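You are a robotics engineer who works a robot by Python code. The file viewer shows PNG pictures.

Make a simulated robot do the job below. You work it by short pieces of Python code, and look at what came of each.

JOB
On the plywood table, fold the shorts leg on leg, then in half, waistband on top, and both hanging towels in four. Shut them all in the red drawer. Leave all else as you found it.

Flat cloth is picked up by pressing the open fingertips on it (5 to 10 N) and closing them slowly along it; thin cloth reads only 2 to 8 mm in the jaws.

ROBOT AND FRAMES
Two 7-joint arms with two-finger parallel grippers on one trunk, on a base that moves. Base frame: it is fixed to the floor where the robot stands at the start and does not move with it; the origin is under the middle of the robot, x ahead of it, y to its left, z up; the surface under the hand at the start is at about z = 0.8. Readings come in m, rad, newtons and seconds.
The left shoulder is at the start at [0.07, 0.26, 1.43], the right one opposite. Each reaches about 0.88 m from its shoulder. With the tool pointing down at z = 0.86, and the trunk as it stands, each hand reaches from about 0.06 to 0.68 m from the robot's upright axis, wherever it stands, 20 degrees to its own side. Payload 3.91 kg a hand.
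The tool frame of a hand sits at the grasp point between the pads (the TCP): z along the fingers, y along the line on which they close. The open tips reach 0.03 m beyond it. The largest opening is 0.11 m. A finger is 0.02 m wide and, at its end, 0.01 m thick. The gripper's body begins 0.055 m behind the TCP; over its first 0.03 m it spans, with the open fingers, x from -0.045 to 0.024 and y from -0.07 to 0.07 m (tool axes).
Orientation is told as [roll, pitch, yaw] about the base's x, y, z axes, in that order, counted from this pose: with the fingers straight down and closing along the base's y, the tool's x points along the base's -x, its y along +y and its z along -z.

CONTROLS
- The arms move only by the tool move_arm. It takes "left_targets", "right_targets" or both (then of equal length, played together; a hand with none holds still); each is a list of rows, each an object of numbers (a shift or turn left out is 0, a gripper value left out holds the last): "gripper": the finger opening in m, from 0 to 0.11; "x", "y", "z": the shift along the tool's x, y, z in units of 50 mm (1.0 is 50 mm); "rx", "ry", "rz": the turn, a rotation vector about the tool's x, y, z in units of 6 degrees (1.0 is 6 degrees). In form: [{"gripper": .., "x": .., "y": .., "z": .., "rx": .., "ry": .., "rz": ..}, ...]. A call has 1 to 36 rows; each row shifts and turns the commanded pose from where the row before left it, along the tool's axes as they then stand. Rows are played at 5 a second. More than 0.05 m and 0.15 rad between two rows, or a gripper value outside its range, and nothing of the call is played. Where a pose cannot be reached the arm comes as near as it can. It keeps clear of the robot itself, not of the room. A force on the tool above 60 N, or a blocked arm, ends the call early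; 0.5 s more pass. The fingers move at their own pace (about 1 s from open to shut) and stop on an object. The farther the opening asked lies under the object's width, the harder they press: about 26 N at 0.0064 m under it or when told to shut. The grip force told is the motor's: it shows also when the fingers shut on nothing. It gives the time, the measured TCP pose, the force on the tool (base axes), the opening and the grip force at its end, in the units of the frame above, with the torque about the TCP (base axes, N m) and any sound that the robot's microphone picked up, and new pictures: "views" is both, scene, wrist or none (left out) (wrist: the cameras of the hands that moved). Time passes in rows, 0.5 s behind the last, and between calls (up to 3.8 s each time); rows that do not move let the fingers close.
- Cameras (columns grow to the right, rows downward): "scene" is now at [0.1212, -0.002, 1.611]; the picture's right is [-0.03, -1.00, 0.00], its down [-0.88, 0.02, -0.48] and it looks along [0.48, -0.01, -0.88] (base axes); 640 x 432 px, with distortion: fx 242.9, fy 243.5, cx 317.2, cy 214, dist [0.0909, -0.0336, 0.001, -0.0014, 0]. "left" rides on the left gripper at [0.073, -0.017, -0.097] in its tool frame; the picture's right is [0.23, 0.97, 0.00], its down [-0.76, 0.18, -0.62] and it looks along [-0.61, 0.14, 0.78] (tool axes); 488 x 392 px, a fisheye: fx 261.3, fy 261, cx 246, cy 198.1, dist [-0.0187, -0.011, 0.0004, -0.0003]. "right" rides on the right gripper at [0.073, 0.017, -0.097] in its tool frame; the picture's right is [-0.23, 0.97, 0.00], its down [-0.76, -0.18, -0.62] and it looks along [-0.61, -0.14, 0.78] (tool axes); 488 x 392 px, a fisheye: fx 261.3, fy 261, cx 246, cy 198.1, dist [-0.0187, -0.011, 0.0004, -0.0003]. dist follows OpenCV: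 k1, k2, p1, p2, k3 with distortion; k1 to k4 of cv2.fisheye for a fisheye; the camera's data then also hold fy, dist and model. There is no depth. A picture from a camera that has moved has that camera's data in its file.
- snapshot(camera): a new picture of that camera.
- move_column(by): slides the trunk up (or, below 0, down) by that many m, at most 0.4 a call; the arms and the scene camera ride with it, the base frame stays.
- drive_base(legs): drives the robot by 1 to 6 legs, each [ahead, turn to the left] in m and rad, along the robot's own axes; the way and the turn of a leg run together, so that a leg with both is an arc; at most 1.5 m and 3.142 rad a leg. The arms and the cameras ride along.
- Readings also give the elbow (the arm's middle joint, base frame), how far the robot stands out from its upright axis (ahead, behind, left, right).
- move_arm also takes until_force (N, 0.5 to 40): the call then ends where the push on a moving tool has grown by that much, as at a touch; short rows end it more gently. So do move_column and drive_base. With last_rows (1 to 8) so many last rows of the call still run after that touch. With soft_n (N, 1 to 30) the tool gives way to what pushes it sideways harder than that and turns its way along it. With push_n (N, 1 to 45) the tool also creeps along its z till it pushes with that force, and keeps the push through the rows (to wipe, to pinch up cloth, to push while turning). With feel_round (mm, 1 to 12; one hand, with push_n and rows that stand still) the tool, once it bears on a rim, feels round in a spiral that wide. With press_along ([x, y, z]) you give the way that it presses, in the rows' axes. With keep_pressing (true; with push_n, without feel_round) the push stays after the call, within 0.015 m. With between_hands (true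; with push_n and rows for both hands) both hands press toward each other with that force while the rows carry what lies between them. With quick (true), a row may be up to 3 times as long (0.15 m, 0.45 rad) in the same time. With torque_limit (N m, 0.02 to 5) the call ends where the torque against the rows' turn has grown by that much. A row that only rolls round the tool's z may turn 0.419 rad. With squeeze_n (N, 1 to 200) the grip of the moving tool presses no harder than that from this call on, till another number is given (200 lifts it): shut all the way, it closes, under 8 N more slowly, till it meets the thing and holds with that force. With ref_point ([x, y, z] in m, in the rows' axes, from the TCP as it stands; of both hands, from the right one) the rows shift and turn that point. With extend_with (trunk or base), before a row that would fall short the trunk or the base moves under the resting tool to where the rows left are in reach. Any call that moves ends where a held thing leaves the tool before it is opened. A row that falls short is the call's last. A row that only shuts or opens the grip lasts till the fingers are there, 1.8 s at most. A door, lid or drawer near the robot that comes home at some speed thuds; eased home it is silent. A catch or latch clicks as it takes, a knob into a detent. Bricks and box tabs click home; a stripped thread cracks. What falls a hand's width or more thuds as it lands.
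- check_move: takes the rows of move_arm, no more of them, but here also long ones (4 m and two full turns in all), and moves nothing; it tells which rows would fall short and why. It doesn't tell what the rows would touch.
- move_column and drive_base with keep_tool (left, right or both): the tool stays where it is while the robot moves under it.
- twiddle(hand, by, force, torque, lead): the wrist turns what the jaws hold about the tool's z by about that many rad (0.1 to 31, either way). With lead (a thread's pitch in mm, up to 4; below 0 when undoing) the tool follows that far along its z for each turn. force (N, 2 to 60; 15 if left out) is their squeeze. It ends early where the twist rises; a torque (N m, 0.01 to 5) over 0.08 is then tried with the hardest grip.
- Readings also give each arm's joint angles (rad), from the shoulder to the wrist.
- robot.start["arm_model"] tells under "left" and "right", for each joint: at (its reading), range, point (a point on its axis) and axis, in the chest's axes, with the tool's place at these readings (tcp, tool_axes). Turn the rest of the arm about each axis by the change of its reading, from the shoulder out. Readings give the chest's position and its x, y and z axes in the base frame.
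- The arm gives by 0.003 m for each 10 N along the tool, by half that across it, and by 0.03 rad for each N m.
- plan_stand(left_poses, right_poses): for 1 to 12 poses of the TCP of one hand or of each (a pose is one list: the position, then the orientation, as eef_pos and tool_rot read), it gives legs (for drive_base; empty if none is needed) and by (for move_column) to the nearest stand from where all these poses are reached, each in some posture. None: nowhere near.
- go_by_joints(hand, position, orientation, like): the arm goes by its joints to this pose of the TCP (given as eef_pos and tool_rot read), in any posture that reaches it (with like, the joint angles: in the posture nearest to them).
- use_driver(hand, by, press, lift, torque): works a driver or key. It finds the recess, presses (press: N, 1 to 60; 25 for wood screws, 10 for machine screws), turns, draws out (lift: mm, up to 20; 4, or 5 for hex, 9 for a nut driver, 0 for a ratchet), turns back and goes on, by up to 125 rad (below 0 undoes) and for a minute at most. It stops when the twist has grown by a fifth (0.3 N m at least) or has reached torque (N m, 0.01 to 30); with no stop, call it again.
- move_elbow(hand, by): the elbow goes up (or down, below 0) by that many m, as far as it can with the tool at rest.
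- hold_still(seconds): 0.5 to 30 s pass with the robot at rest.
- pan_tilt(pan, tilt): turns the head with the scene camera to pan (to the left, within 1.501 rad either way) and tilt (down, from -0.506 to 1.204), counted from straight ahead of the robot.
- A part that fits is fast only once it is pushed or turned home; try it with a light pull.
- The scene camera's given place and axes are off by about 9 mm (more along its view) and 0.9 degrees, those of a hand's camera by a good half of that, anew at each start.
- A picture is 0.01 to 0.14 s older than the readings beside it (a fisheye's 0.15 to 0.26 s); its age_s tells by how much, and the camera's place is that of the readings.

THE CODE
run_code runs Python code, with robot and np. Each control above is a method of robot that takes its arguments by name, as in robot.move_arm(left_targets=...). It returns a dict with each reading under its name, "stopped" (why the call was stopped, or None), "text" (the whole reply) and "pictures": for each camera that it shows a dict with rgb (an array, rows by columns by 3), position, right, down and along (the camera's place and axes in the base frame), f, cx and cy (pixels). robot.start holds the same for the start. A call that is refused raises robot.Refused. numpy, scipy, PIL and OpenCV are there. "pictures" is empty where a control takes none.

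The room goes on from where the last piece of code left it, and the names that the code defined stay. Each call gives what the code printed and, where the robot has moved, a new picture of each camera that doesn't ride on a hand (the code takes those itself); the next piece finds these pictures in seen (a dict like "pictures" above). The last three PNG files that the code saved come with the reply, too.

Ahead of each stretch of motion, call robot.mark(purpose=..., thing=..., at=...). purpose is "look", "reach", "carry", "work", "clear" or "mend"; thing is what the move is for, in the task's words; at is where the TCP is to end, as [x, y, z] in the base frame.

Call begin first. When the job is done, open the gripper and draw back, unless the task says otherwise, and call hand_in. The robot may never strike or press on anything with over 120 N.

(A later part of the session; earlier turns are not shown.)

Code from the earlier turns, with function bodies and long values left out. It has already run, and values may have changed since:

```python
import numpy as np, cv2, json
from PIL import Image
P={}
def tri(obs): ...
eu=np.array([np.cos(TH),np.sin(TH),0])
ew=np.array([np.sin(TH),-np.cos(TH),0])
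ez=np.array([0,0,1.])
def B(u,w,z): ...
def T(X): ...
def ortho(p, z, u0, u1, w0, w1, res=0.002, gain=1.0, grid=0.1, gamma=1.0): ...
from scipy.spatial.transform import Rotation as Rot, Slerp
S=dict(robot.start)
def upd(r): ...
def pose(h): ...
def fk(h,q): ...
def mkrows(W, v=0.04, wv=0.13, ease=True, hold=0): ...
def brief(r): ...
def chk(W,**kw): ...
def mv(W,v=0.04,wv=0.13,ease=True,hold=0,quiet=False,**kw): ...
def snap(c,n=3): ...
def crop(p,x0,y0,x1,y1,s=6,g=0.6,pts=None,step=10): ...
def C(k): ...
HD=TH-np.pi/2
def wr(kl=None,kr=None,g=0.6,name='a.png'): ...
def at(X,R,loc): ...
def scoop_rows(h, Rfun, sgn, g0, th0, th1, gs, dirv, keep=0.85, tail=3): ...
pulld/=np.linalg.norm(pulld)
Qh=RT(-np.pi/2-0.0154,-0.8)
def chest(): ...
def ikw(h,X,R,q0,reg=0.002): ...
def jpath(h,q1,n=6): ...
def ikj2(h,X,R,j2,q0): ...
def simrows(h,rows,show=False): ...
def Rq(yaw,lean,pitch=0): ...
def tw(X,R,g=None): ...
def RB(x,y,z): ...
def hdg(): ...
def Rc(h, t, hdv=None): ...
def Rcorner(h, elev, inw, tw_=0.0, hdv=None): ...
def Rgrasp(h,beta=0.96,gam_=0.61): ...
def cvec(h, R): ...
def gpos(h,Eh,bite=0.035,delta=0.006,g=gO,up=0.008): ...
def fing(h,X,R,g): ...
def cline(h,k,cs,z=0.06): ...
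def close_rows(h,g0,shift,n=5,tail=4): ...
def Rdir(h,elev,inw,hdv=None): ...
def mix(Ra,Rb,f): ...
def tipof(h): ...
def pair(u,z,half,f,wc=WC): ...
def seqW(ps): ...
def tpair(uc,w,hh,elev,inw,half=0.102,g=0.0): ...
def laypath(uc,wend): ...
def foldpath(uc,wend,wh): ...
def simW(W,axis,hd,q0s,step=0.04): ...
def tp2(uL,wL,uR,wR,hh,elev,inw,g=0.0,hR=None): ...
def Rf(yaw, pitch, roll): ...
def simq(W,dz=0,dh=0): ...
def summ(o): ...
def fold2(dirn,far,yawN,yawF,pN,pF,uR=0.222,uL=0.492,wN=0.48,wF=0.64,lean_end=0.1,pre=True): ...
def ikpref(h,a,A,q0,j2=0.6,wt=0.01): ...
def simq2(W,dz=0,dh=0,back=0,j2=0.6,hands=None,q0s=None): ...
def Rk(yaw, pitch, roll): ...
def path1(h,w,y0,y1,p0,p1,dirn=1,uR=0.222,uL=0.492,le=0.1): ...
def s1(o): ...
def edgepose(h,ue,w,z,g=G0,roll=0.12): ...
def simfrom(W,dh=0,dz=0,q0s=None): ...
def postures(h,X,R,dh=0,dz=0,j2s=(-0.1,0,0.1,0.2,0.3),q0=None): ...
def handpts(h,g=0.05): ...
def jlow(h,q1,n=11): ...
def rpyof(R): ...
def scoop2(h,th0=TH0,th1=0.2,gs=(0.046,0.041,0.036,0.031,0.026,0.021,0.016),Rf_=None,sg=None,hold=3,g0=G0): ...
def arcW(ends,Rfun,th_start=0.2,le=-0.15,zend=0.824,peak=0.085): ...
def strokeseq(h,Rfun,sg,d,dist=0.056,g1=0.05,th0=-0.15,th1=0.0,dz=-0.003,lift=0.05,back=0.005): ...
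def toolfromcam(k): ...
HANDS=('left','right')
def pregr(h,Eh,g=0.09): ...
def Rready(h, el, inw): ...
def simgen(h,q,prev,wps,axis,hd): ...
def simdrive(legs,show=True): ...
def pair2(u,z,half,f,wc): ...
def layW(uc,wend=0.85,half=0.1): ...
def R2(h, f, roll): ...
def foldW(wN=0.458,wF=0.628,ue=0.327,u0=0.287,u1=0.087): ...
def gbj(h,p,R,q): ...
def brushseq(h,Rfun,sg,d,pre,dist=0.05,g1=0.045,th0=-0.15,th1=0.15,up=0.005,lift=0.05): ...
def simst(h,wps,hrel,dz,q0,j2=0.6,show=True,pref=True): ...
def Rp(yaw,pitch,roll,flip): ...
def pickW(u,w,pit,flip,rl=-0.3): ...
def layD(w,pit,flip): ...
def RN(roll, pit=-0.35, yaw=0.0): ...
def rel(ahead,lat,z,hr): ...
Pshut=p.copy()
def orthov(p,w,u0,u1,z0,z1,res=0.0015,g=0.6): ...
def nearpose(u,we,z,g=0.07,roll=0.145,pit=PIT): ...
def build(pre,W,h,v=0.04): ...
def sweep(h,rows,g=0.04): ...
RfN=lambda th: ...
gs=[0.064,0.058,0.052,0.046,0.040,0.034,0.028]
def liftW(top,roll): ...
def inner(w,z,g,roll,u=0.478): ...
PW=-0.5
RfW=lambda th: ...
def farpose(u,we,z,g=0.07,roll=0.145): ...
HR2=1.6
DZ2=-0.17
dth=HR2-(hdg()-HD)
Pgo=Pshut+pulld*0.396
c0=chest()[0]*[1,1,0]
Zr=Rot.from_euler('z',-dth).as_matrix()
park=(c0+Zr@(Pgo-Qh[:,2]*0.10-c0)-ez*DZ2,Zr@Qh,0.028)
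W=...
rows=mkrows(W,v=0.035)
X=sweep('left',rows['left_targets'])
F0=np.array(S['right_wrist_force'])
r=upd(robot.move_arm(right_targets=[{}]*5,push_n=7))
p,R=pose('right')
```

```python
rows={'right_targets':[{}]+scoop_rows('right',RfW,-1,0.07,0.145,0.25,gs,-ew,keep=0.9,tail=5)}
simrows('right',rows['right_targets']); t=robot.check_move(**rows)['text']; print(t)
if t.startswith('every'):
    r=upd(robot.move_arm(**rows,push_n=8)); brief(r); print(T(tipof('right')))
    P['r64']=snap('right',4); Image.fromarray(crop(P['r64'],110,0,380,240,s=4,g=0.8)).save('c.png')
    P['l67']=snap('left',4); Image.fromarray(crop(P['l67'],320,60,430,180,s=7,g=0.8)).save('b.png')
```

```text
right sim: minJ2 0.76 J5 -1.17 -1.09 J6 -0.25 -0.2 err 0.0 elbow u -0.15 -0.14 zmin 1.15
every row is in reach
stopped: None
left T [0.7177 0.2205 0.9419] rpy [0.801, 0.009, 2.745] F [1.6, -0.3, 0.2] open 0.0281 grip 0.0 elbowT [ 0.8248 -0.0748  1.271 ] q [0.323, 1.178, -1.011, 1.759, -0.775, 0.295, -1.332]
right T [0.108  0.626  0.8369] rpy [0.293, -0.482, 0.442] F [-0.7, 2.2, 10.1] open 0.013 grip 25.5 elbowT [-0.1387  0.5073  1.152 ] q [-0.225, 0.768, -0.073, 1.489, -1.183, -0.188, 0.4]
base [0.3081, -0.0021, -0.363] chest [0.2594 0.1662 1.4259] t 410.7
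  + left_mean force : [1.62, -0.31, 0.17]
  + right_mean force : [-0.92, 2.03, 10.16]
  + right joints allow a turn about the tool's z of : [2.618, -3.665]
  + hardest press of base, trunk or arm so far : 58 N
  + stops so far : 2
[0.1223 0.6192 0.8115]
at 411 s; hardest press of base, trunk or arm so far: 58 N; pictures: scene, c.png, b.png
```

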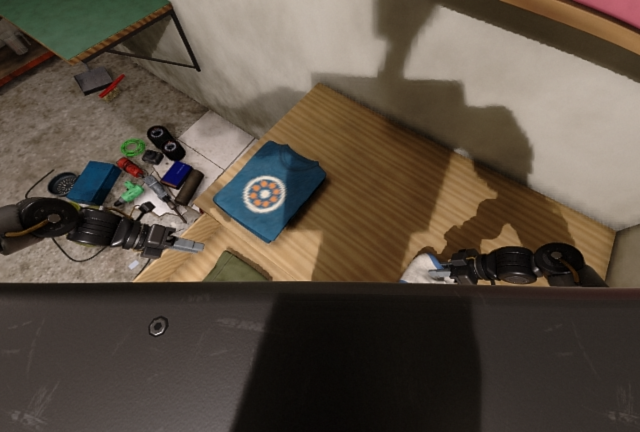

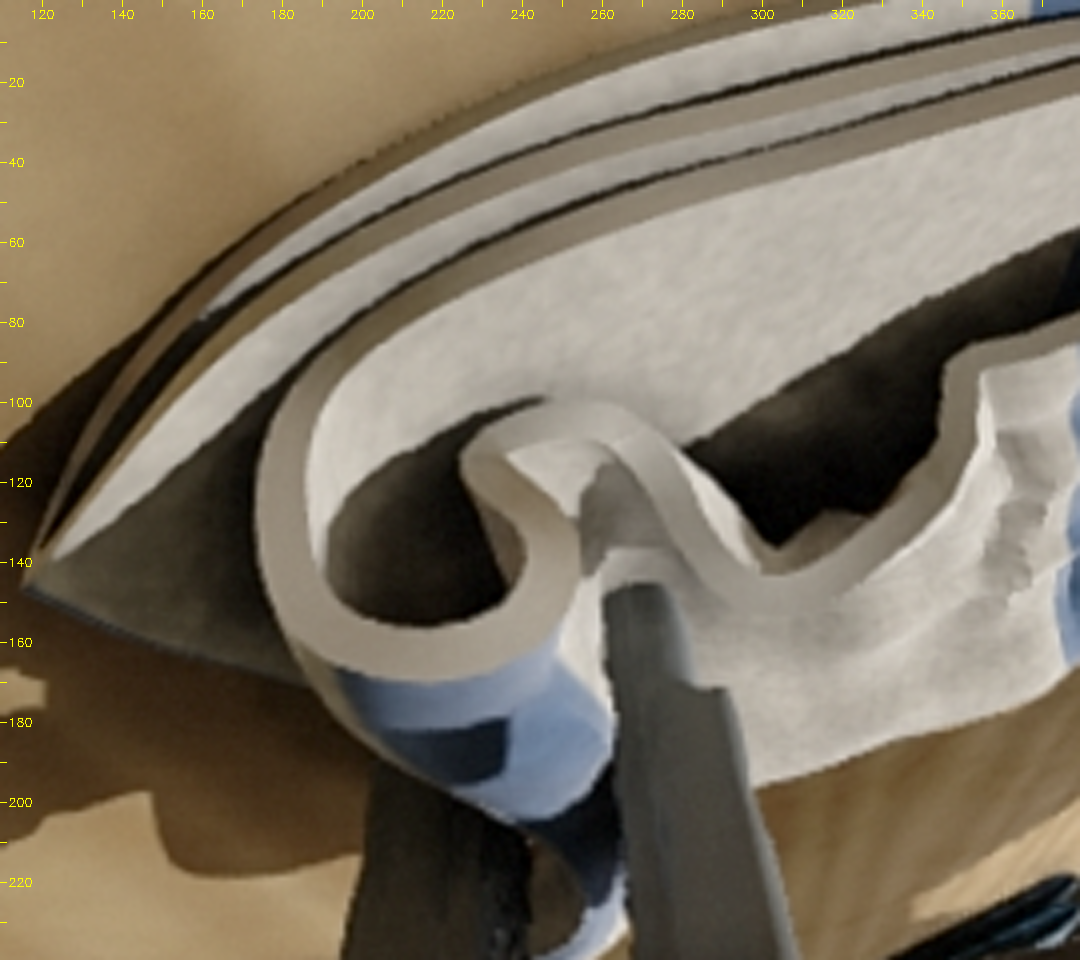

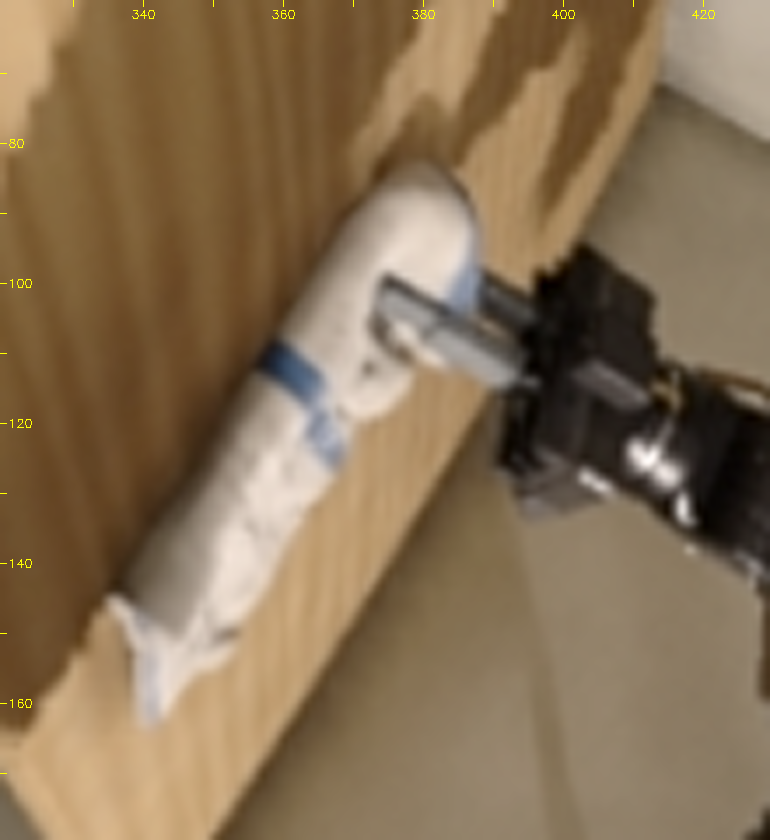

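```python
h1=hdg()-HD; cT=T(chest()[0])
def plan(rad,ztop,rl,dz,hr2=1.6,wl=0.175,show=True):
    d=hr2-h1; b=np.arctan2(rad,wl-cT[1])-d
    end=B(cT[0]+rad*np.sin(b),cT[1]+rad*np.cos(b),ztop)
    L=[tw(B(0.122,0.625,0.90),Rp(np.pi/2,PW,0.0,False),0.0),tw(B(0.16,0.64,1.0),Rp(np.pi/2+0.1,PW,rl*0.6,False),0.0),tw((B(0.16,0.64,ztop)+end)/2+(eu*0.55+ew*0.83)*0.05,Rp(np.pi/2+0.35,PW,rl*0.9,False),0.0),tw(end,Rp(np.pi-d,PW,rl,False),0.0)]
    o=simst('right',[pose('right')]+L,h1,0,S['right_joint angles'],pref=False,show=show)
    D=[tw(B(cT[0]+rad,wl,ztop+dz),Rp(np.pi,PW,rl,False)),tw(B(0.555,wl,0.875),Rp(np.pi,PW,rl*0.5,False)),tw(B(0.645,wl,0.76),Rp(np.pi,PW,0.0,False)),tw(B(0.745,wl,0.678),Rp(np.pi,PW,0.15,False)),tw(B(0.77,wl,0.672),Rp(np.pi,PW,-0.1,False))]
    simst('right',D,hr2,dz,o[-1][1],pref=False,show=show); return L
for rad,ztop,rl,dz in((0.32,1.05,-0.7,-0.15),(0.35,1.06,-0.5,-0.15),(0.32,1.05,-0.35,-0.15)):
    print(rad,ztop,rl,dz); L=plan(rad,ztop,rl,dz); chk({'right':L},v=0.03)
```

```text
0.32 1.05 -0.7 -0.15
     0.0 [-0.22  0.77 -0.07  1.49 -1.18 -0.19  0.4 ] [-0.14  0.51  1.15]
     0.0 [-0.5   0.83  0.16  1.98 -1.08 -0.36  0.54] [-0.19  0.47  1.19]
     0.0 [-0.6   0.79  0.32  2.39 -0.98 -0.63  0.43] [-0.2   0.44  1.2 ]
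     0.0056 [ 0.23  0.97 -1.08  2.51 -0.01 -1.15 -0.03] [-0.11  0.61  1.2 ]
     0.0077 [-0.58 -0.3  -0.28  2.47 -0.4  -1.26 -1.37] [0.09 0.17 1.11]
     0.0 [-0.58 -0.31 -0.28  2.47 -0.4  -1.26 -1.37] [0.16 0.31 0.96]
     0.0001 [-0.44 -0.26 -0.42  2.43  0.07 -1.66 -1.5 ] [0.2  0.32 0.94]
     0.0 [-0.06 -0.4  -0.12  1.83  0.47 -1.77 -1.91] [0.34 0.27 0.93]
     0.0186 [ 0.33 -0.4   0.34  1.13 -0.16 -1.56 -1.51] [0.48 0.28 0.95]
     0.0 [ 0.26 -0.4   0.31  1.21 -0.26 -1.35 -1.54] [0.45 0.28 0.94]
20 rows: right hand would fall short: row 13, 15 (row 13: joint 4 at its end (1 is at the shoulder); short by 0.02 m and 0.035 rad; another posture of the arm reaches the last pose; with extend_with the robot looks for a place from which the rows are in reach)
0.35 1.06 -0.5 -0.15
     0.0 [-0.22  0.77 -0.07  1.49 -1.18 -0.19  0.4 ] [-0.14  0.51  1.15]
     0.0 [-0.5   0.83  0.16  1.98 -1.08 -0.36  0.54] [-0.19  0.47  1.19]
     0.0 [-0.53  0.9   0.26  2.36 -1.08 -0.55  0.64] [-0.2   0.48  1.21]
     0.0007 [ 1.19  0.96 -1.82  2.51 -0.64 -1.    1.13] [-0.01  0.73  1.33]
     0.0005 [ 1.73 -0.11 -2.57  2.44 -0.27 -1.22  1.75] [0.36 0.64 1.46]
     0.0 [ 1.73 -0.11 -2.56  2.44 -0.27 -1.22  1.75] [0.71 0.35 1.31]
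     0.0 [ 1.61 -0.03 -2.53  2.42 -0.22 -1.04  1.69] [0.71 0.39 1.27]
     0.0 [ 1.46  0.13 -2.56  1.84 -0.07 -0.32  1.44] [0.71 0.45 1.21]
     0.0 [ 1.26  0.05 -2.56  1.14 -0.06  0.31  1.45] [0.69 0.42 1.14]
     0.0 [ 1.25  0.07 -2.57  1.22 -0.01  0.01  1.32] [0.69 0.42 1.13]
20 rows: every row is in reach
0.32 1.05 -0.35 -0.15
     0.0 [-0.22  0.77 -0.07  1.49 -1.18 -0.19  0.4 ] [-0.14  0.51  1.15]
     0.0 [-0.5   0.83  0.16  1.98 -1.08 -0.36  0.54] [-0.19  0.47  1.19]
     0.0 [-0.46  0.96  0.22  2.33 -1.14 -0.47  0.76] [-0.2   0.51  1.22]
     0.0003 [ 0.79  0.93 -1.18  2.51 -1.18 -0.8   1.38] [-0.03  0.7   1.26]
     0.0005 [ 1.56  0.05 -2.27  2.46 -0.74 -1.09  1.95] [0.32 0.68 1.4 ]
     0.0 [ 1.56  0.06 -2.27  2.46 -0.74 -1.09  1.95] [0.72 0.41 1.25]
     0.0 [ 1.45  0.19 -2.21  2.4  -0.65 -0.91  1.75] [0.71 0.46 1.21]
     0.0 [ 1.27  0.32 -2.19  1.83 -0.4  -0.35  1.27] [0.68 0.51 1.15]
     0.0 [ 1.16  0.15 -2.21  1.11 -0.4   0.26  1.16] [0.68 0.45 1.11]
     0.0 [ 1.15  0.18 -2.23  1.21 -0.26 -0.01  1.06] [0.67 0.46 1.1 ]
20 rows: every row is in reach
at 411 s; hardest press of base, trunk or arm so far: 58 N; pictures: scene
```

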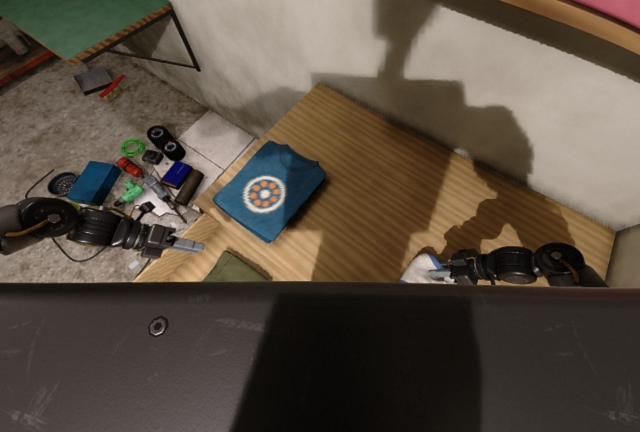

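```python
d=HR2-h1; b=np.arctan2(0.50,0.19-cT[1])-d
endW=B(cT[0]+0.50*np.sin(b),cT[1]+0.50*np.cos(b),1.085); print(T(endW))
L=[tw(B(0.122,0.63,0.90),Rp(np.pi/2,PW,0.02,False),0.0),tw(B(0.16,0.68,1.0),Rp(np.pi/2+0.1,PW,-0.25,False),0.0),tw(B(0.33,0.69,1.07),Rp(np.pi/2+0.35,PW,-0.4,False),0.0),tw(endW,Rp(np.pi-d-0.08,PW,-0.45,False),0.0)]
o=simst('right',[pose('right')]+L,h1,0,S['right_joint angles'],pref=False)
for nm,D in(('toward',[tw(B(0.78,0.18,0.89),Rp(np.pi,PW,-0.35,False)),tw(B(0.68,0.18,0.765),Rp(np.pi,PW,-0.3,False)),tw(B(0.575,0.18,0.68),Rp(np.pi,PW,-0.25,False))]),('away',[tw(B(0.555,0.18,0.885),Rp(np.pi,PW,-0.15,False)),tw(B(0.645,0.18,0.76),Rp(np.pi,PW,0.0,False)),tw(B(0.745,0.18,0.678),Rp(np.pi,PW,0.15,False))])):
    print(nm); simst('right',[tw(B(cT[0]+0.5,0.19,1.085+DZ2),Rp(np.pi-0.08,PW,-0.45,False))]+D,HR2,DZ2,o[-1][1],pref=False)
chk({'right':L},v=0.03)
print(np.linalg.norm(L[-1][0]-pose('left')[0]))
```

```text
[0.5235 0.5908 1.085 ]
     0.0 [-0.22  0.77 -0.07  1.49 -1.18 -0.19  0.4 ] [-0.14  0.51  1.15]
     0.0 [-0.47  0.84  0.15  1.96 -1.11 -0.33  0.56] [-0.19  0.48  1.19]
     0.0 [-0.39  0.96  0.22  2.23 -1.14 -0.44  0.69] [-0.19  0.52  1.22]
     0.0 [ 0.44  0.82 -0.39  2.27 -1.47 -0.58  0.98] [-0.04  0.65  1.2 ]
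     0.0 [ 0.91  0.39 -1.    2.08 -1.47 -0.81  1.22] [0.17 0.68 1.22]
toward
     0.0 [ 0.91  0.39 -1.    2.07 -1.46 -0.8   1.22] [0.63 0.54 1.05]
     0.0 [ 0.89  0.38 -0.96  1.87 -1.36 -0.66  0.96] [0.63 0.53 1.04]
     0.0 [ 0.54  0.44 -1.05  1.91 -0.99 -0.83  0.62] [0.53 0.56 0.96]
     0.0 [ 0.27  0.49 -1.2   1.89 -0.5  -0.88  0.21] [0.44 0.57 0.92]
away
     0.0 [ 0.91  0.39 -1.    2.07 -1.46 -0.8   1.22] [0.63 0.54 1.05]
     0.0 [ 1.12  0.29 -1.57  2.5  -1.47 -0.77  2.04] [0.67 0.49 1.09]
     0.0 [ 0.84  0.46 -1.41  1.85 -1.01 -0.49  1.05] [0.61 0.56 1.02]
     0.0 [ 0.91  0.25 -1.45  1.07 -0.96 -0.04  0.69] [0.64 0.48 1.03]
22 rows: every row is in reach
0.4560391033263359
at 411 s; hardest press of base, trunk or arm so far: 58 N; pictures: scene
```

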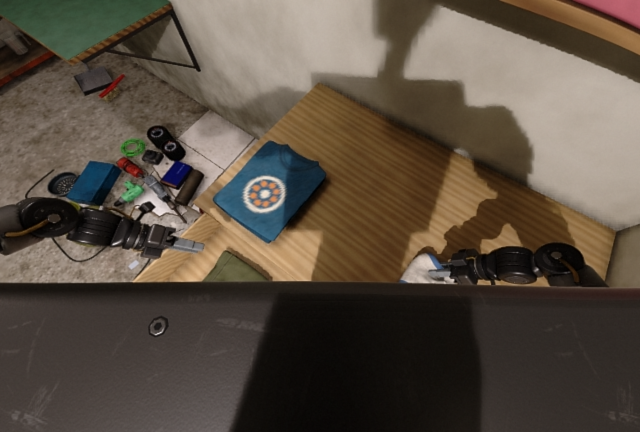

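```python
robot.mark(purpose='carry',thing='white towel',at=[float(x) for x in B(0.66,0.18,0.70)])
r=mv({'right':L},v=0.03)
P['s58']=snap('scene',1); wr('l68','r65',g=0.7)
Image.fromarray(crop(P['s58'],220,120,420,290,s=5,g=0.7)).save('b.png')
```

```text
stopped: None
left T [0.7173 0.2218 0.9422] rpy [0.799, 0.009, 2.746] F [1.7, -0.4, 0.2] open 0.0281 grip 0.1 elbowT [ 0.8248 -0.0748  1.271 ] q [0.323, 1.178, -1.011, 1.758, -0.775, 0.295, -1.332]
right T [0.5072 0.5888 1.1033] rpy [-0.506, -0.443, 1.326] F [-0.2, 0.5, -1.5] open 0.0114 grip 21.8 elbowT [0.1645 0.7161 1.271 ] q [1.091, 0.459, -1.309, 2.079, -1.203, -0.773, 1.264]
base [0.3081, -0.0021, -0.363] chest [0.2588 0.1678 1.4263] t 415.7
  + right joints allow a turn about the tool's z of : [1.745, -4.363]
  + hardest press of base, trunk or arm so far : 58 N
  + stops so far : 2
at 417 s; hardest press of base, trunk or arm so far: 58 N; pictures: scene, a.png, b.png
```

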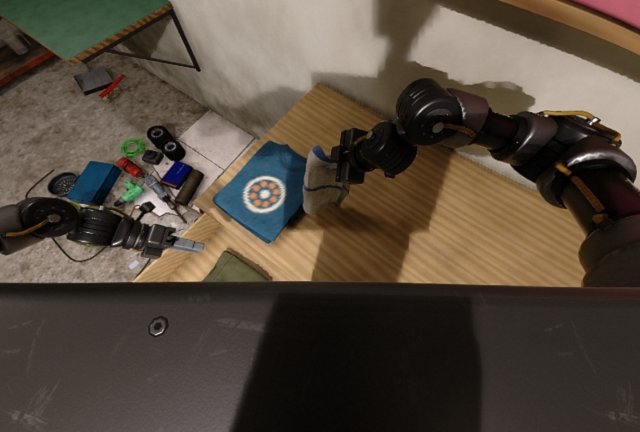

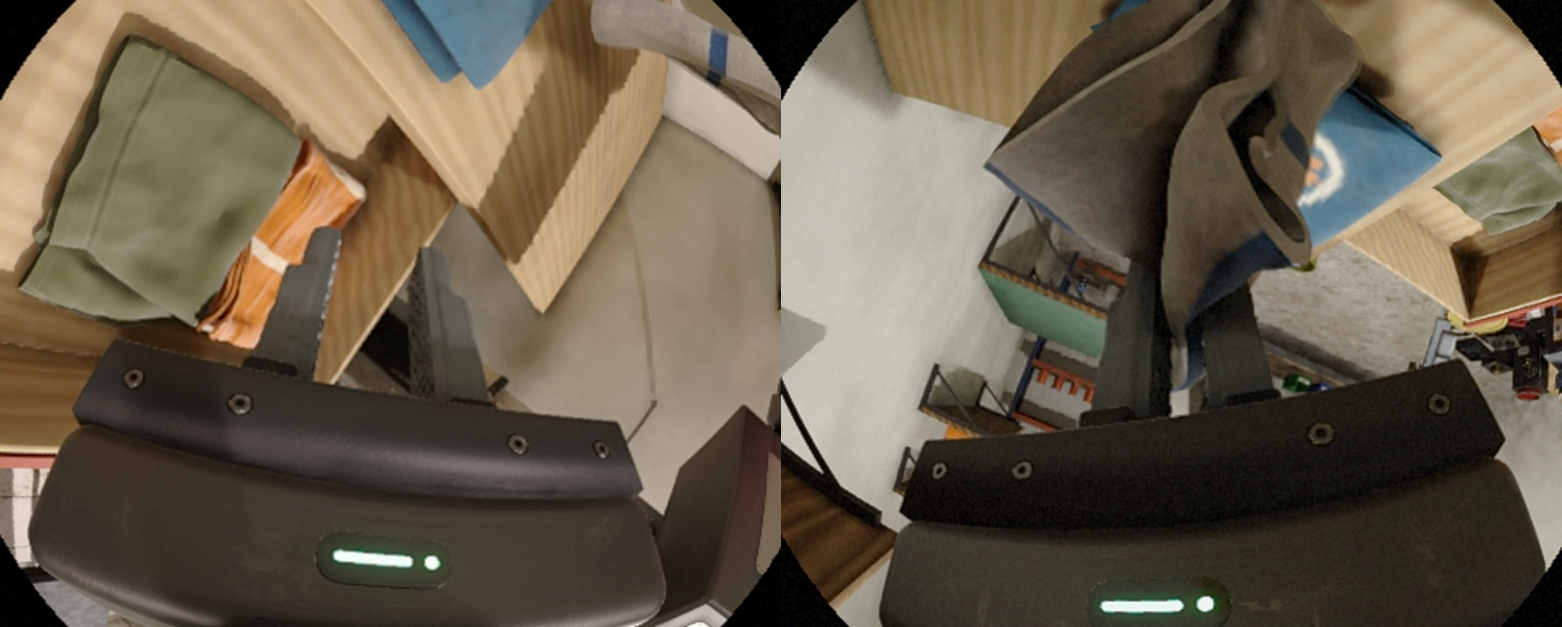

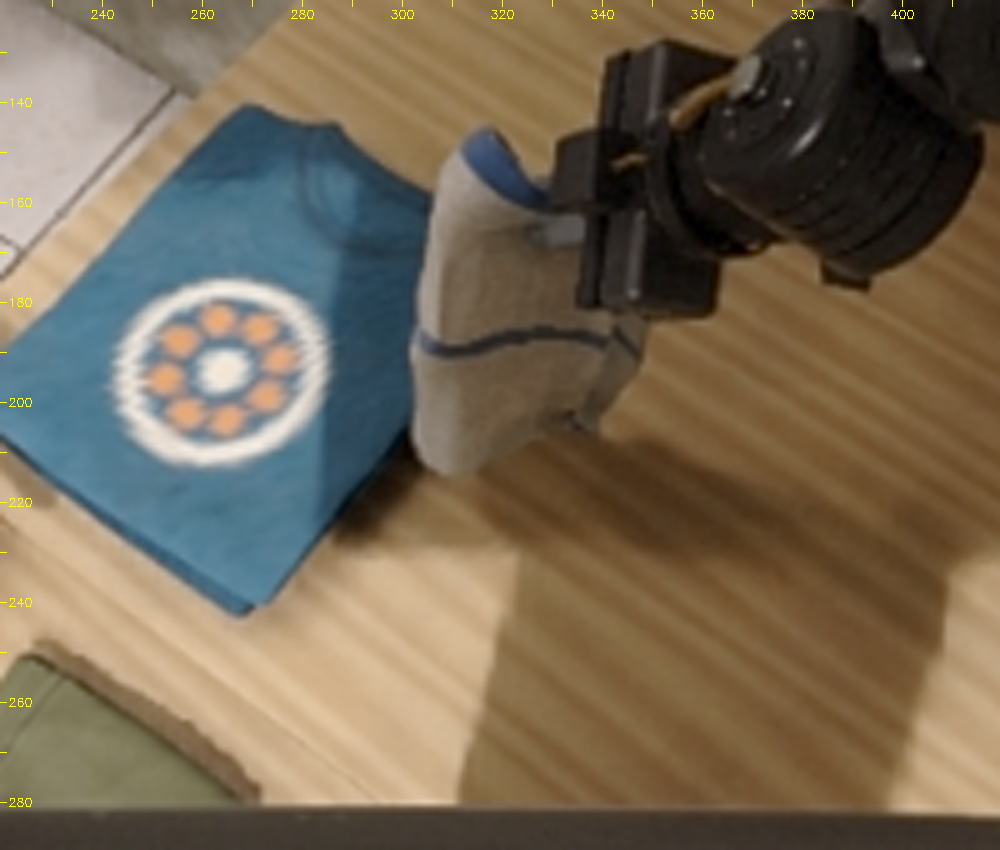

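```python
X,e=tri([(C('l68'),596/1.6,40/1.6),(C('s58'),310,214)]); print(T(X),e)
if T(X)[2]>0.84:
    turn=HR2-(hdg()-HD)
    r=upd(robot.drive_base(legs=[[0,turn*0.99]])); brief(r); print(hdg()-HD,T(tipof('right')),T(tipof('left')))
    P['s59']=snap('scene',1); wr('l69','r66',g=0.7)
    Image.fromarray(ortho(C('s59'),0.645,0.45,0.95,-0.15,0.45,0.0008,gamma=0.7,grid=0.05)).save('b.png')
```

```text
[0.5348 0.5233 0.8634] [0.0012, 0.0012]
stopped: None
left T [ 0.5773 -0.1663  0.9421] rpy [0.799, 0.009, -2.609] F [1.4, 0.9, 0.2] open 0.0281 grip 0.1 elbowT [ 0.4037 -0.4306  1.271 ] q [0.323, 1.178, -1.011, 1.759, -0.775, 0.293, -1.332]
right T [0.7456 0.2226 1.1037] rpy [-0.506, -0.438, 2.258] F [-0.4, 0.5, -1.6] open 0.0112 grip 21.6 elbowT [0.6421 0.572  1.272 ] q [1.094, 0.459, -1.309, 2.079, -1.21, -0.77, 1.264]
base [0.3091, -0.0013, 0.568] chest [0.2596 0.1683 1.4263] t 420.8
  + hardest press of base, trunk or arm so far : 58 N
  + stops so far : 2
1.561398148448493 [0.7589 0.2099 1.0799] [ 0.5766 -0.1448  0.9212]
at 422 s; hardest press of base, trunk or arm so far: 58 N; pictures: scene, a.png, b.png
```

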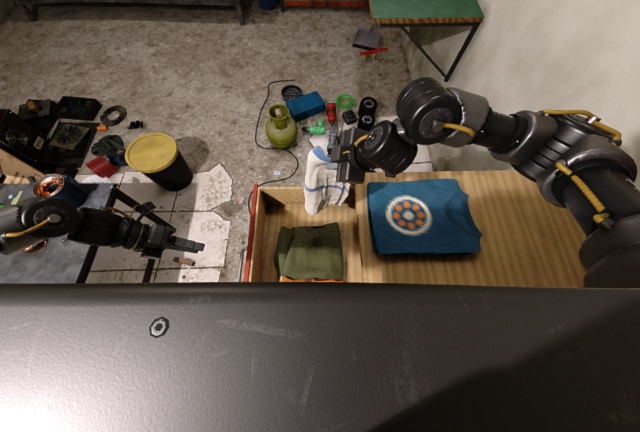

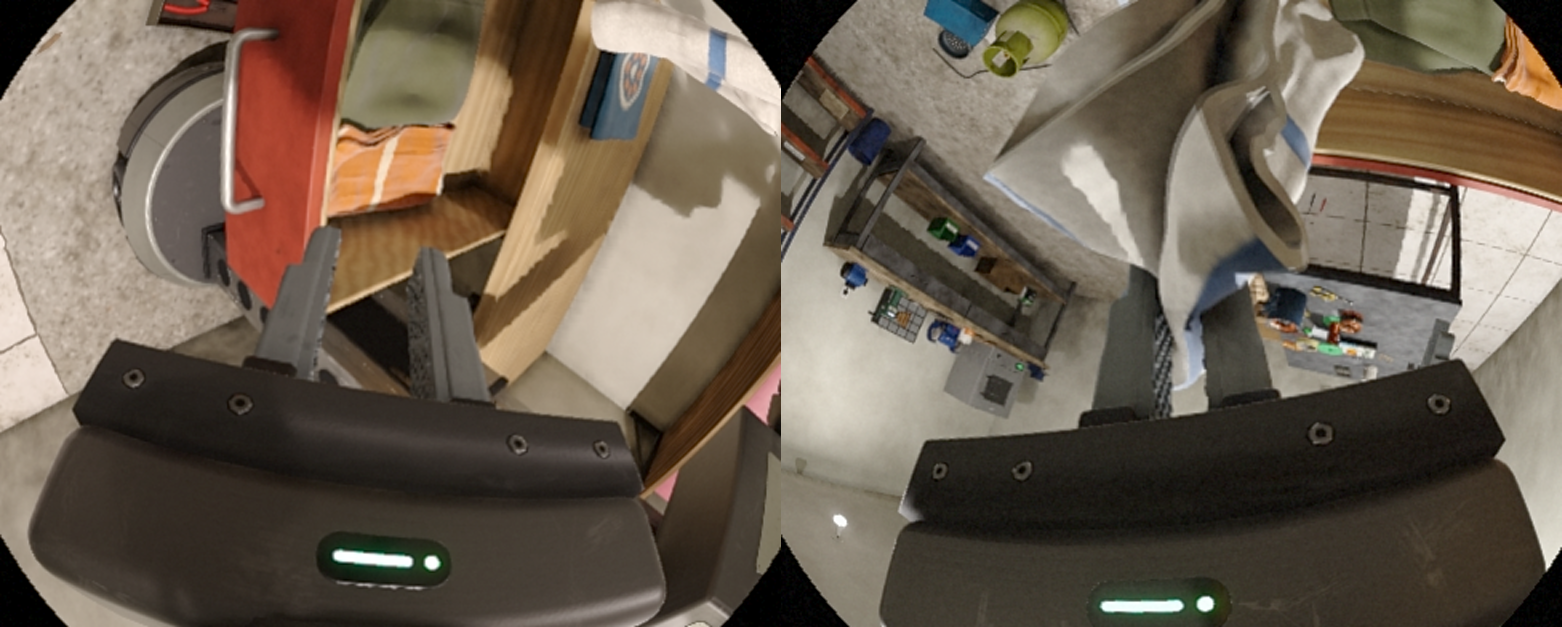

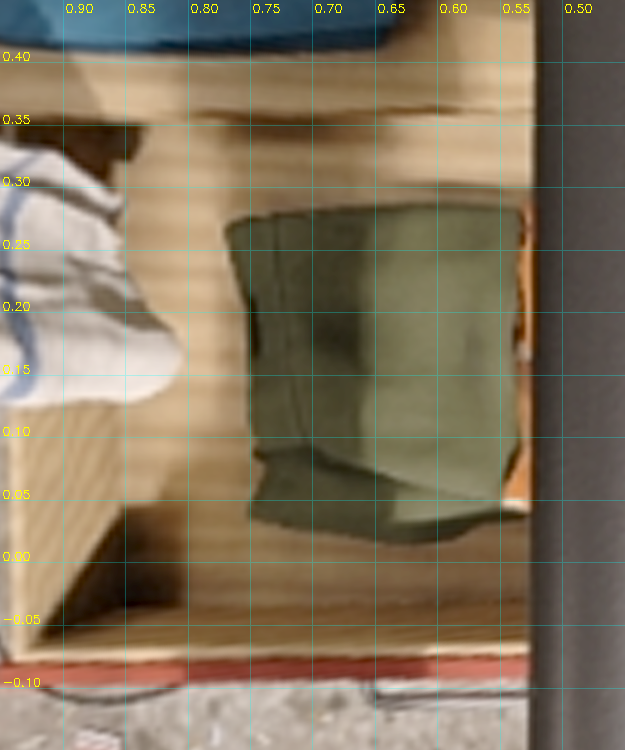

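```python
h2=hdg()-HD; WL_=0.155
Daway=[tw(B(0.56,WL_,0.885),Rp(np.pi,PW,-0.15,False),0.0),tw(B(0.645,WL_,0.765),Rp(np.pi,PW,0.0,False),0.0),tw(B(0.745,WL_,0.678),Rp(np.pi,PW,0.15,False),0.0)]
Dtow=[tw(B(0.775,WL_,0.885),Rp(np.pi,PW,-0.35,False),0.0),tw(B(0.68,WL_,0.765),Rp(np.pi,PW,-0.3,False),0.0),tw(B(0.575,WL_,0.68),Rp(np.pi,PW,-0.2,False),0.0)]
p,R=pose('right'); c=chest()[0]; ax=np.array([c[0],c[1],1.426+DZ2]); Hh=Rot.from_euler('z',hdg()).as_matrix()
for nm,D in(('away',Daway),('toward',Dtow)):
    print(nm); o=simst('right',[(p+ez*DZ2,R)]+D,h2,DZ2,S['right_joint angles'],pref=False)
    print([T(Hh@x+ax).round(2).tolist() for x in fk('right',o[-1][1])[2][3:]],[T(x).round(3).tolist() for x in D[-1][0]+handpts('right',0.012)[4:6]@D[-1][1].T])
r=upd(robot.move_column(by=DZ2)); brief(r)
P['s60']=snap('scene',1); wr('l70','r67',g=0.7)
Image.fromarray(crop(P['s60'],230,120,430,290,s=5,g=0.8)).save('b.png')
```

```text
away
     0.0 [ 1.09  0.46 -1.31  2.08 -1.21 -0.77  1.26] [0.64 0.57 1.1 ]
     0.0 [ 1.11  0.2  -1.54  2.4  -1.46 -0.74  1.98] [0.66 0.48 1.09]
     0.0 [ 0.87  0.35 -1.43  1.79 -1.03 -0.49  1.08] [0.61 0.53 1.02]
     0.0 [ 0.93  0.12 -1.49  0.96 -0.96 -0.02  0.68] [0.63 0.45 1.03]
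[[0.63, 0.45, 1.03], [0.78, 0.3, 0.94], [0.77, 0.26, 0.87], [0.77, 0.23, 0.82]] [[0.712, 0.3, 0.741], [0.761, 0.3, 0.734]]
toward
     0.0 [ 1.09  0.46 -1.31  2.08 -1.21 -0.77  1.26] [0.64 0.57 1.1 ]
     0.0 [ 1.08  0.34 -1.3   1.82 -1.12 -0.59  1.03] [0.65 0.53 1.09]
     0.0 [ 0.79  0.39 -1.43  1.85 -0.8  -0.77  0.78] [0.59 0.55 1.01]
     0.0 [ 0.57  0.41 -1.57  1.82 -0.5  -0.82  0.55] [0.52 0.55 0.95]
[[0.52, 0.55, 0.95], [0.56, 0.33, 0.9], [0.54, 0.26, 0.87], [0.55, 0.23, 0.82]] [[0.522, 0.3, 0.728], [0.571, 0.3, 0.738]]
stopped: None
left T [ 0.5769 -0.1666  0.7727] rpy [0.801, 0.009, -2.611] F [1.3, 0.8, 0.2] open 0.0281 grip 0.0 elbowT [ 0.4037 -0.4306  1.102 ] q [0.323, 1.178, -1.011, 1.759, -0.775, 0.293, -1.332]
right T [0.7454 0.2221 0.9344] rpy [-0.506, -0.436, 2.259] F [-0.5, 0.2, -1.2] open 0.0112 grip 20.9 elbowT [0.6421 0.572  1.102 ] q [1.093, 0.459, -1.307, 2.077, -1.21, -0.77, 1.26]
base [0.3091, -0.0013, 0.566] chest [0.259  0.1676 1.257 ] t 425.3
  + hardest press of base, trunk or arm so far : 58 N
  + stops so far : 2
at 426 s; hardest press of base, trunk or arm so far: 58 N; pictures: scene, a.png, b.png
```

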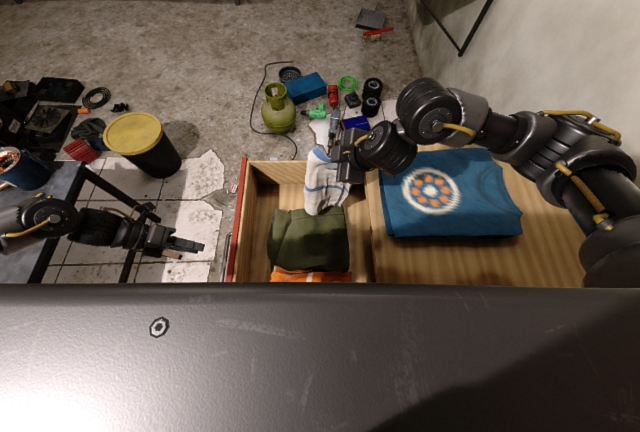

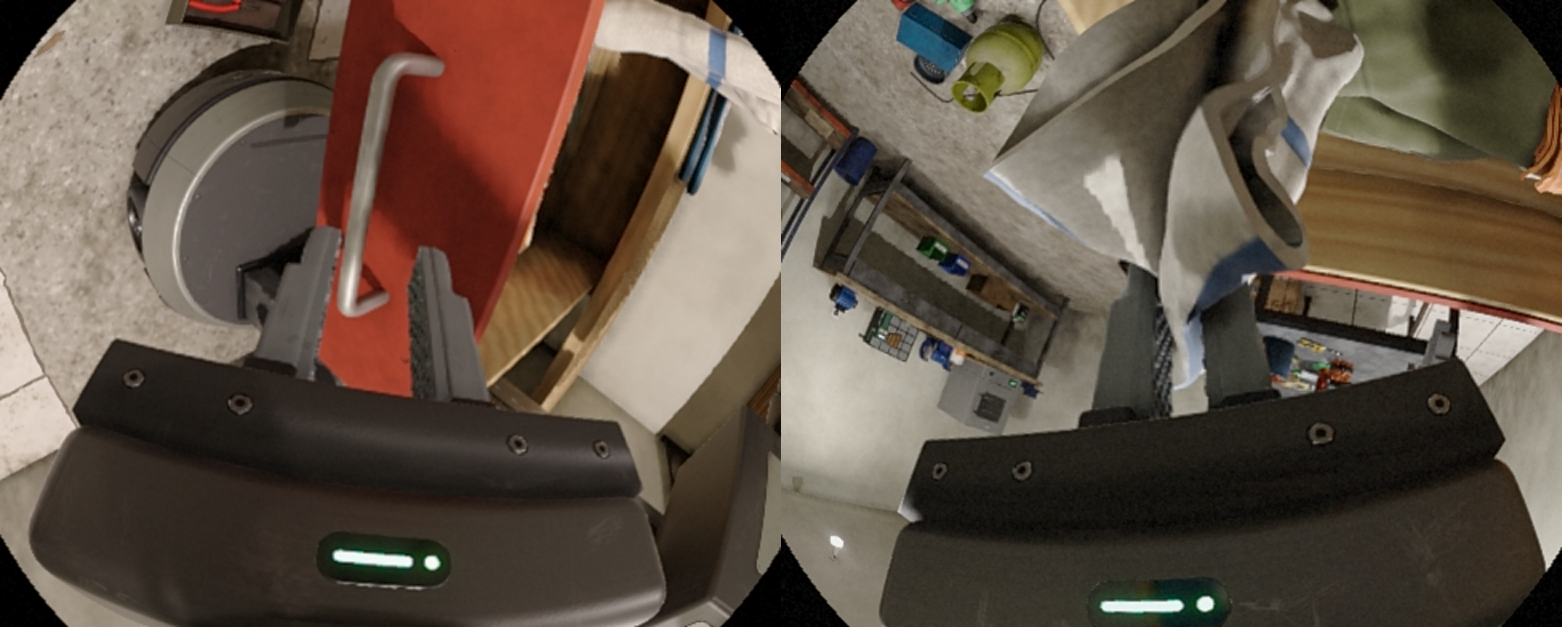

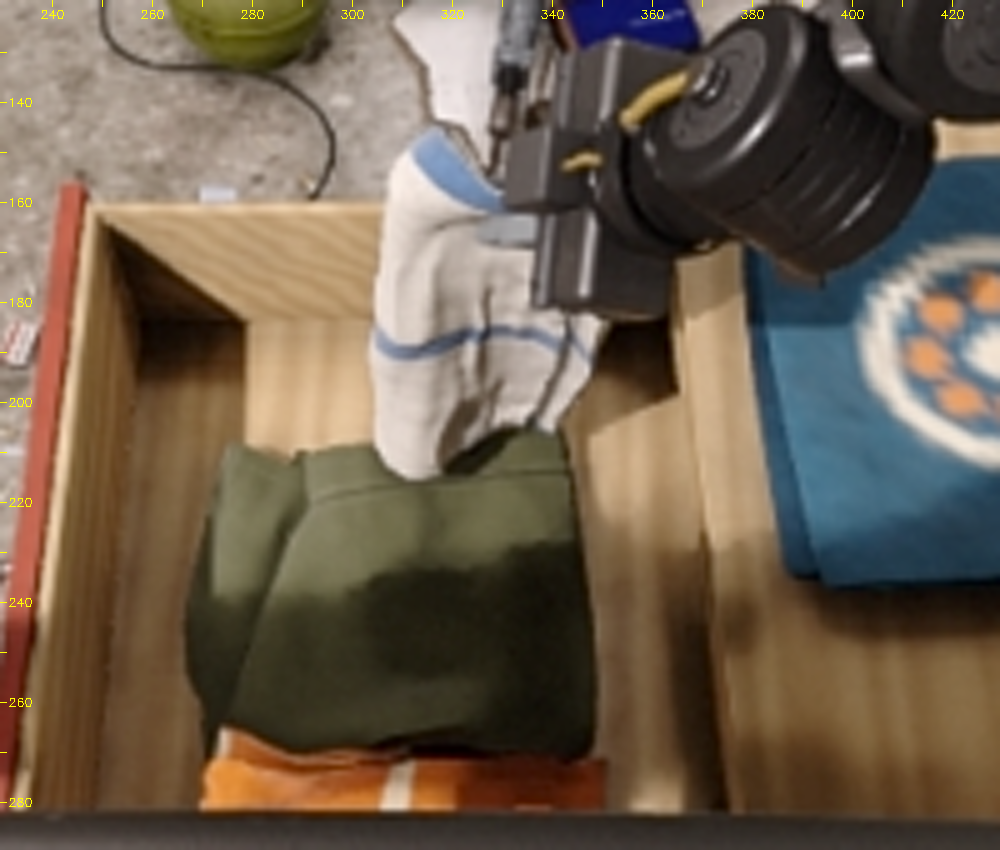

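```python
Daway=[tw(B(0.66,0.172,0.912),Rp(np.pi,PW,-0.3,False),0.0),tw(B(0.562,WL_,0.893),Rp(np.pi,PW,-0.18,False),0.0),tw(B(0.575,WL_,0.848),Rp(np.pi,PW,-0.1,False),0.0),tw(B(0.655,WL_,0.755),Rp(np.pi,PW,0.03,False),0.0),tw(B(0.752,WL_,0.674),Rp(np.pi,PW,0.17,False),0.0)]
W={'right':Daway}; rows=mkrows(W,v=0.022); simrows('right',rows['right_targets'])
X=sweep('right',rows['right_targets'],0.012); print(max(x[1] for Y in X for x in Y if x[2]<0.83),X[-1][:,0].max())
if chk(W,v=0.022):
    r=mv(W,v=0.022)
    P['s61']=snap('scene',3); wr(None,'r68',g=0.7)
    Image.fromarray(crop(P['s61'],230,140,400,290,s=6,g=0.8)).save('b.png')
```

```text
right sim: minJ2 0.08 J5 -1.47 -0.95 J6 -0.76 0.06 err 0.0 elbow u 0.61 0.67 zmin 1.03
0.3002893208215417 0.8372609746730106
24 rows: every row is in reach
stopped: None
left T [ 0.577  -0.167   0.7719] rpy [0.801, 0.009, -2.609] F [1.3, 1.1, 0.1] open 0.0281 grip 0.1 elbowT [ 0.4045 -0.4301  1.101 ] q [0.323, 1.176, -1.011, 1.758, -0.775, 0.293, -1.333]
right T [0.7563 0.1692 0.6988] rpy [0.187, -0.496, 2.058] F [-1.0, -0.1, -0.2] open 0.0109 grip 20.9 elbowT [0.6457 0.436  1.052 ] q [1.012, 0.094, -1.726, 0.918, -0.822, 0.157, 0.798]
base [0.3091, -0.0013, 0.566] chest [0.2592 0.167  1.2568] t 431.9
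  + right joints allow a turn about the tool's z of : [3.316, -4.363]
  + hardest press of base, trunk or arm so far : 58 N
  + stops so far : 2
at 432 s; hardest press of base, trunk or arm so far: 58 N; pictures: scene, a.png, b.png
```

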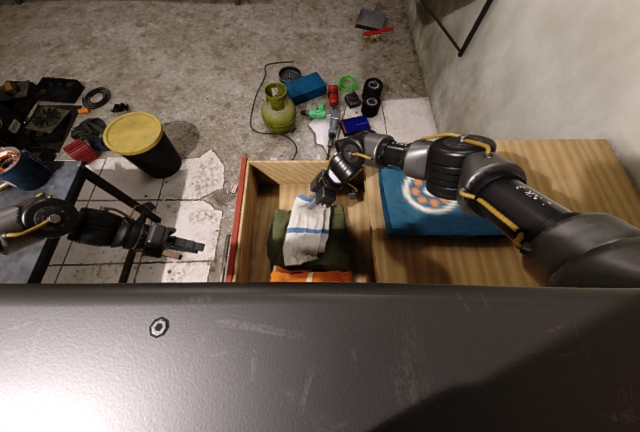

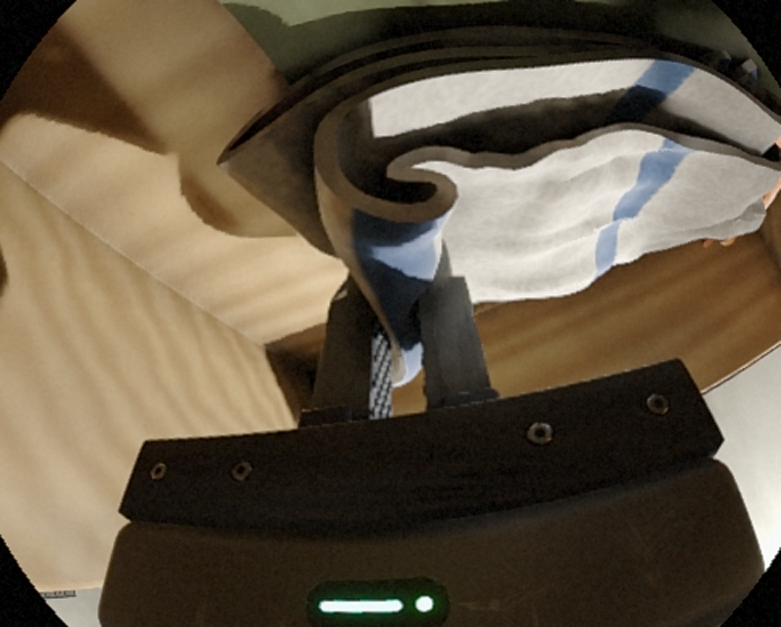

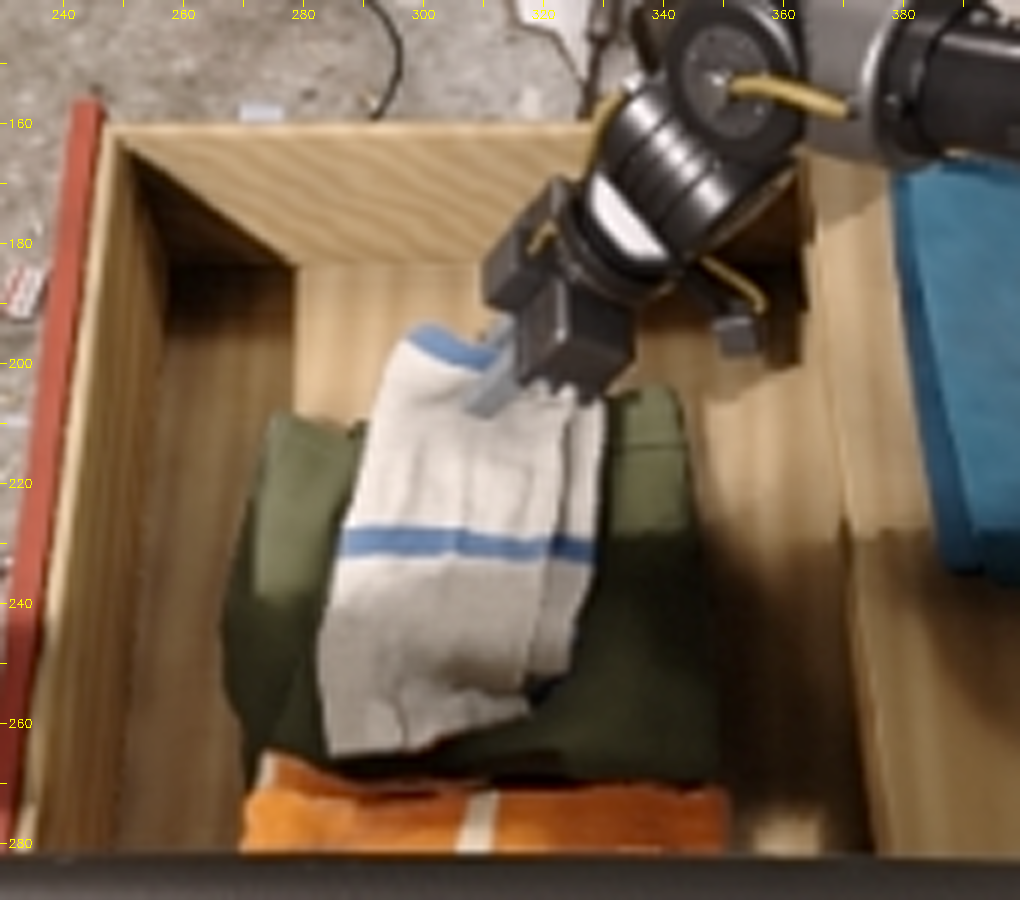

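```python
P['s61']=snap('scene',8); P['r68']=snap('right',5)
Image.fromarray(ortho(C('s61'),0.665,0.48,0.84,0.02,0.32,0.0004,gamma=0.6,grid=0.05)).save('b.png')
Image.fromarray(crop(P['r68'],340,10,488,170,s=6,g=0.45)).save('c.png')
```

```text
at 432 s; hardest press of base, trunk or arm so far: 58 N; pictures: b.png, c.png
```

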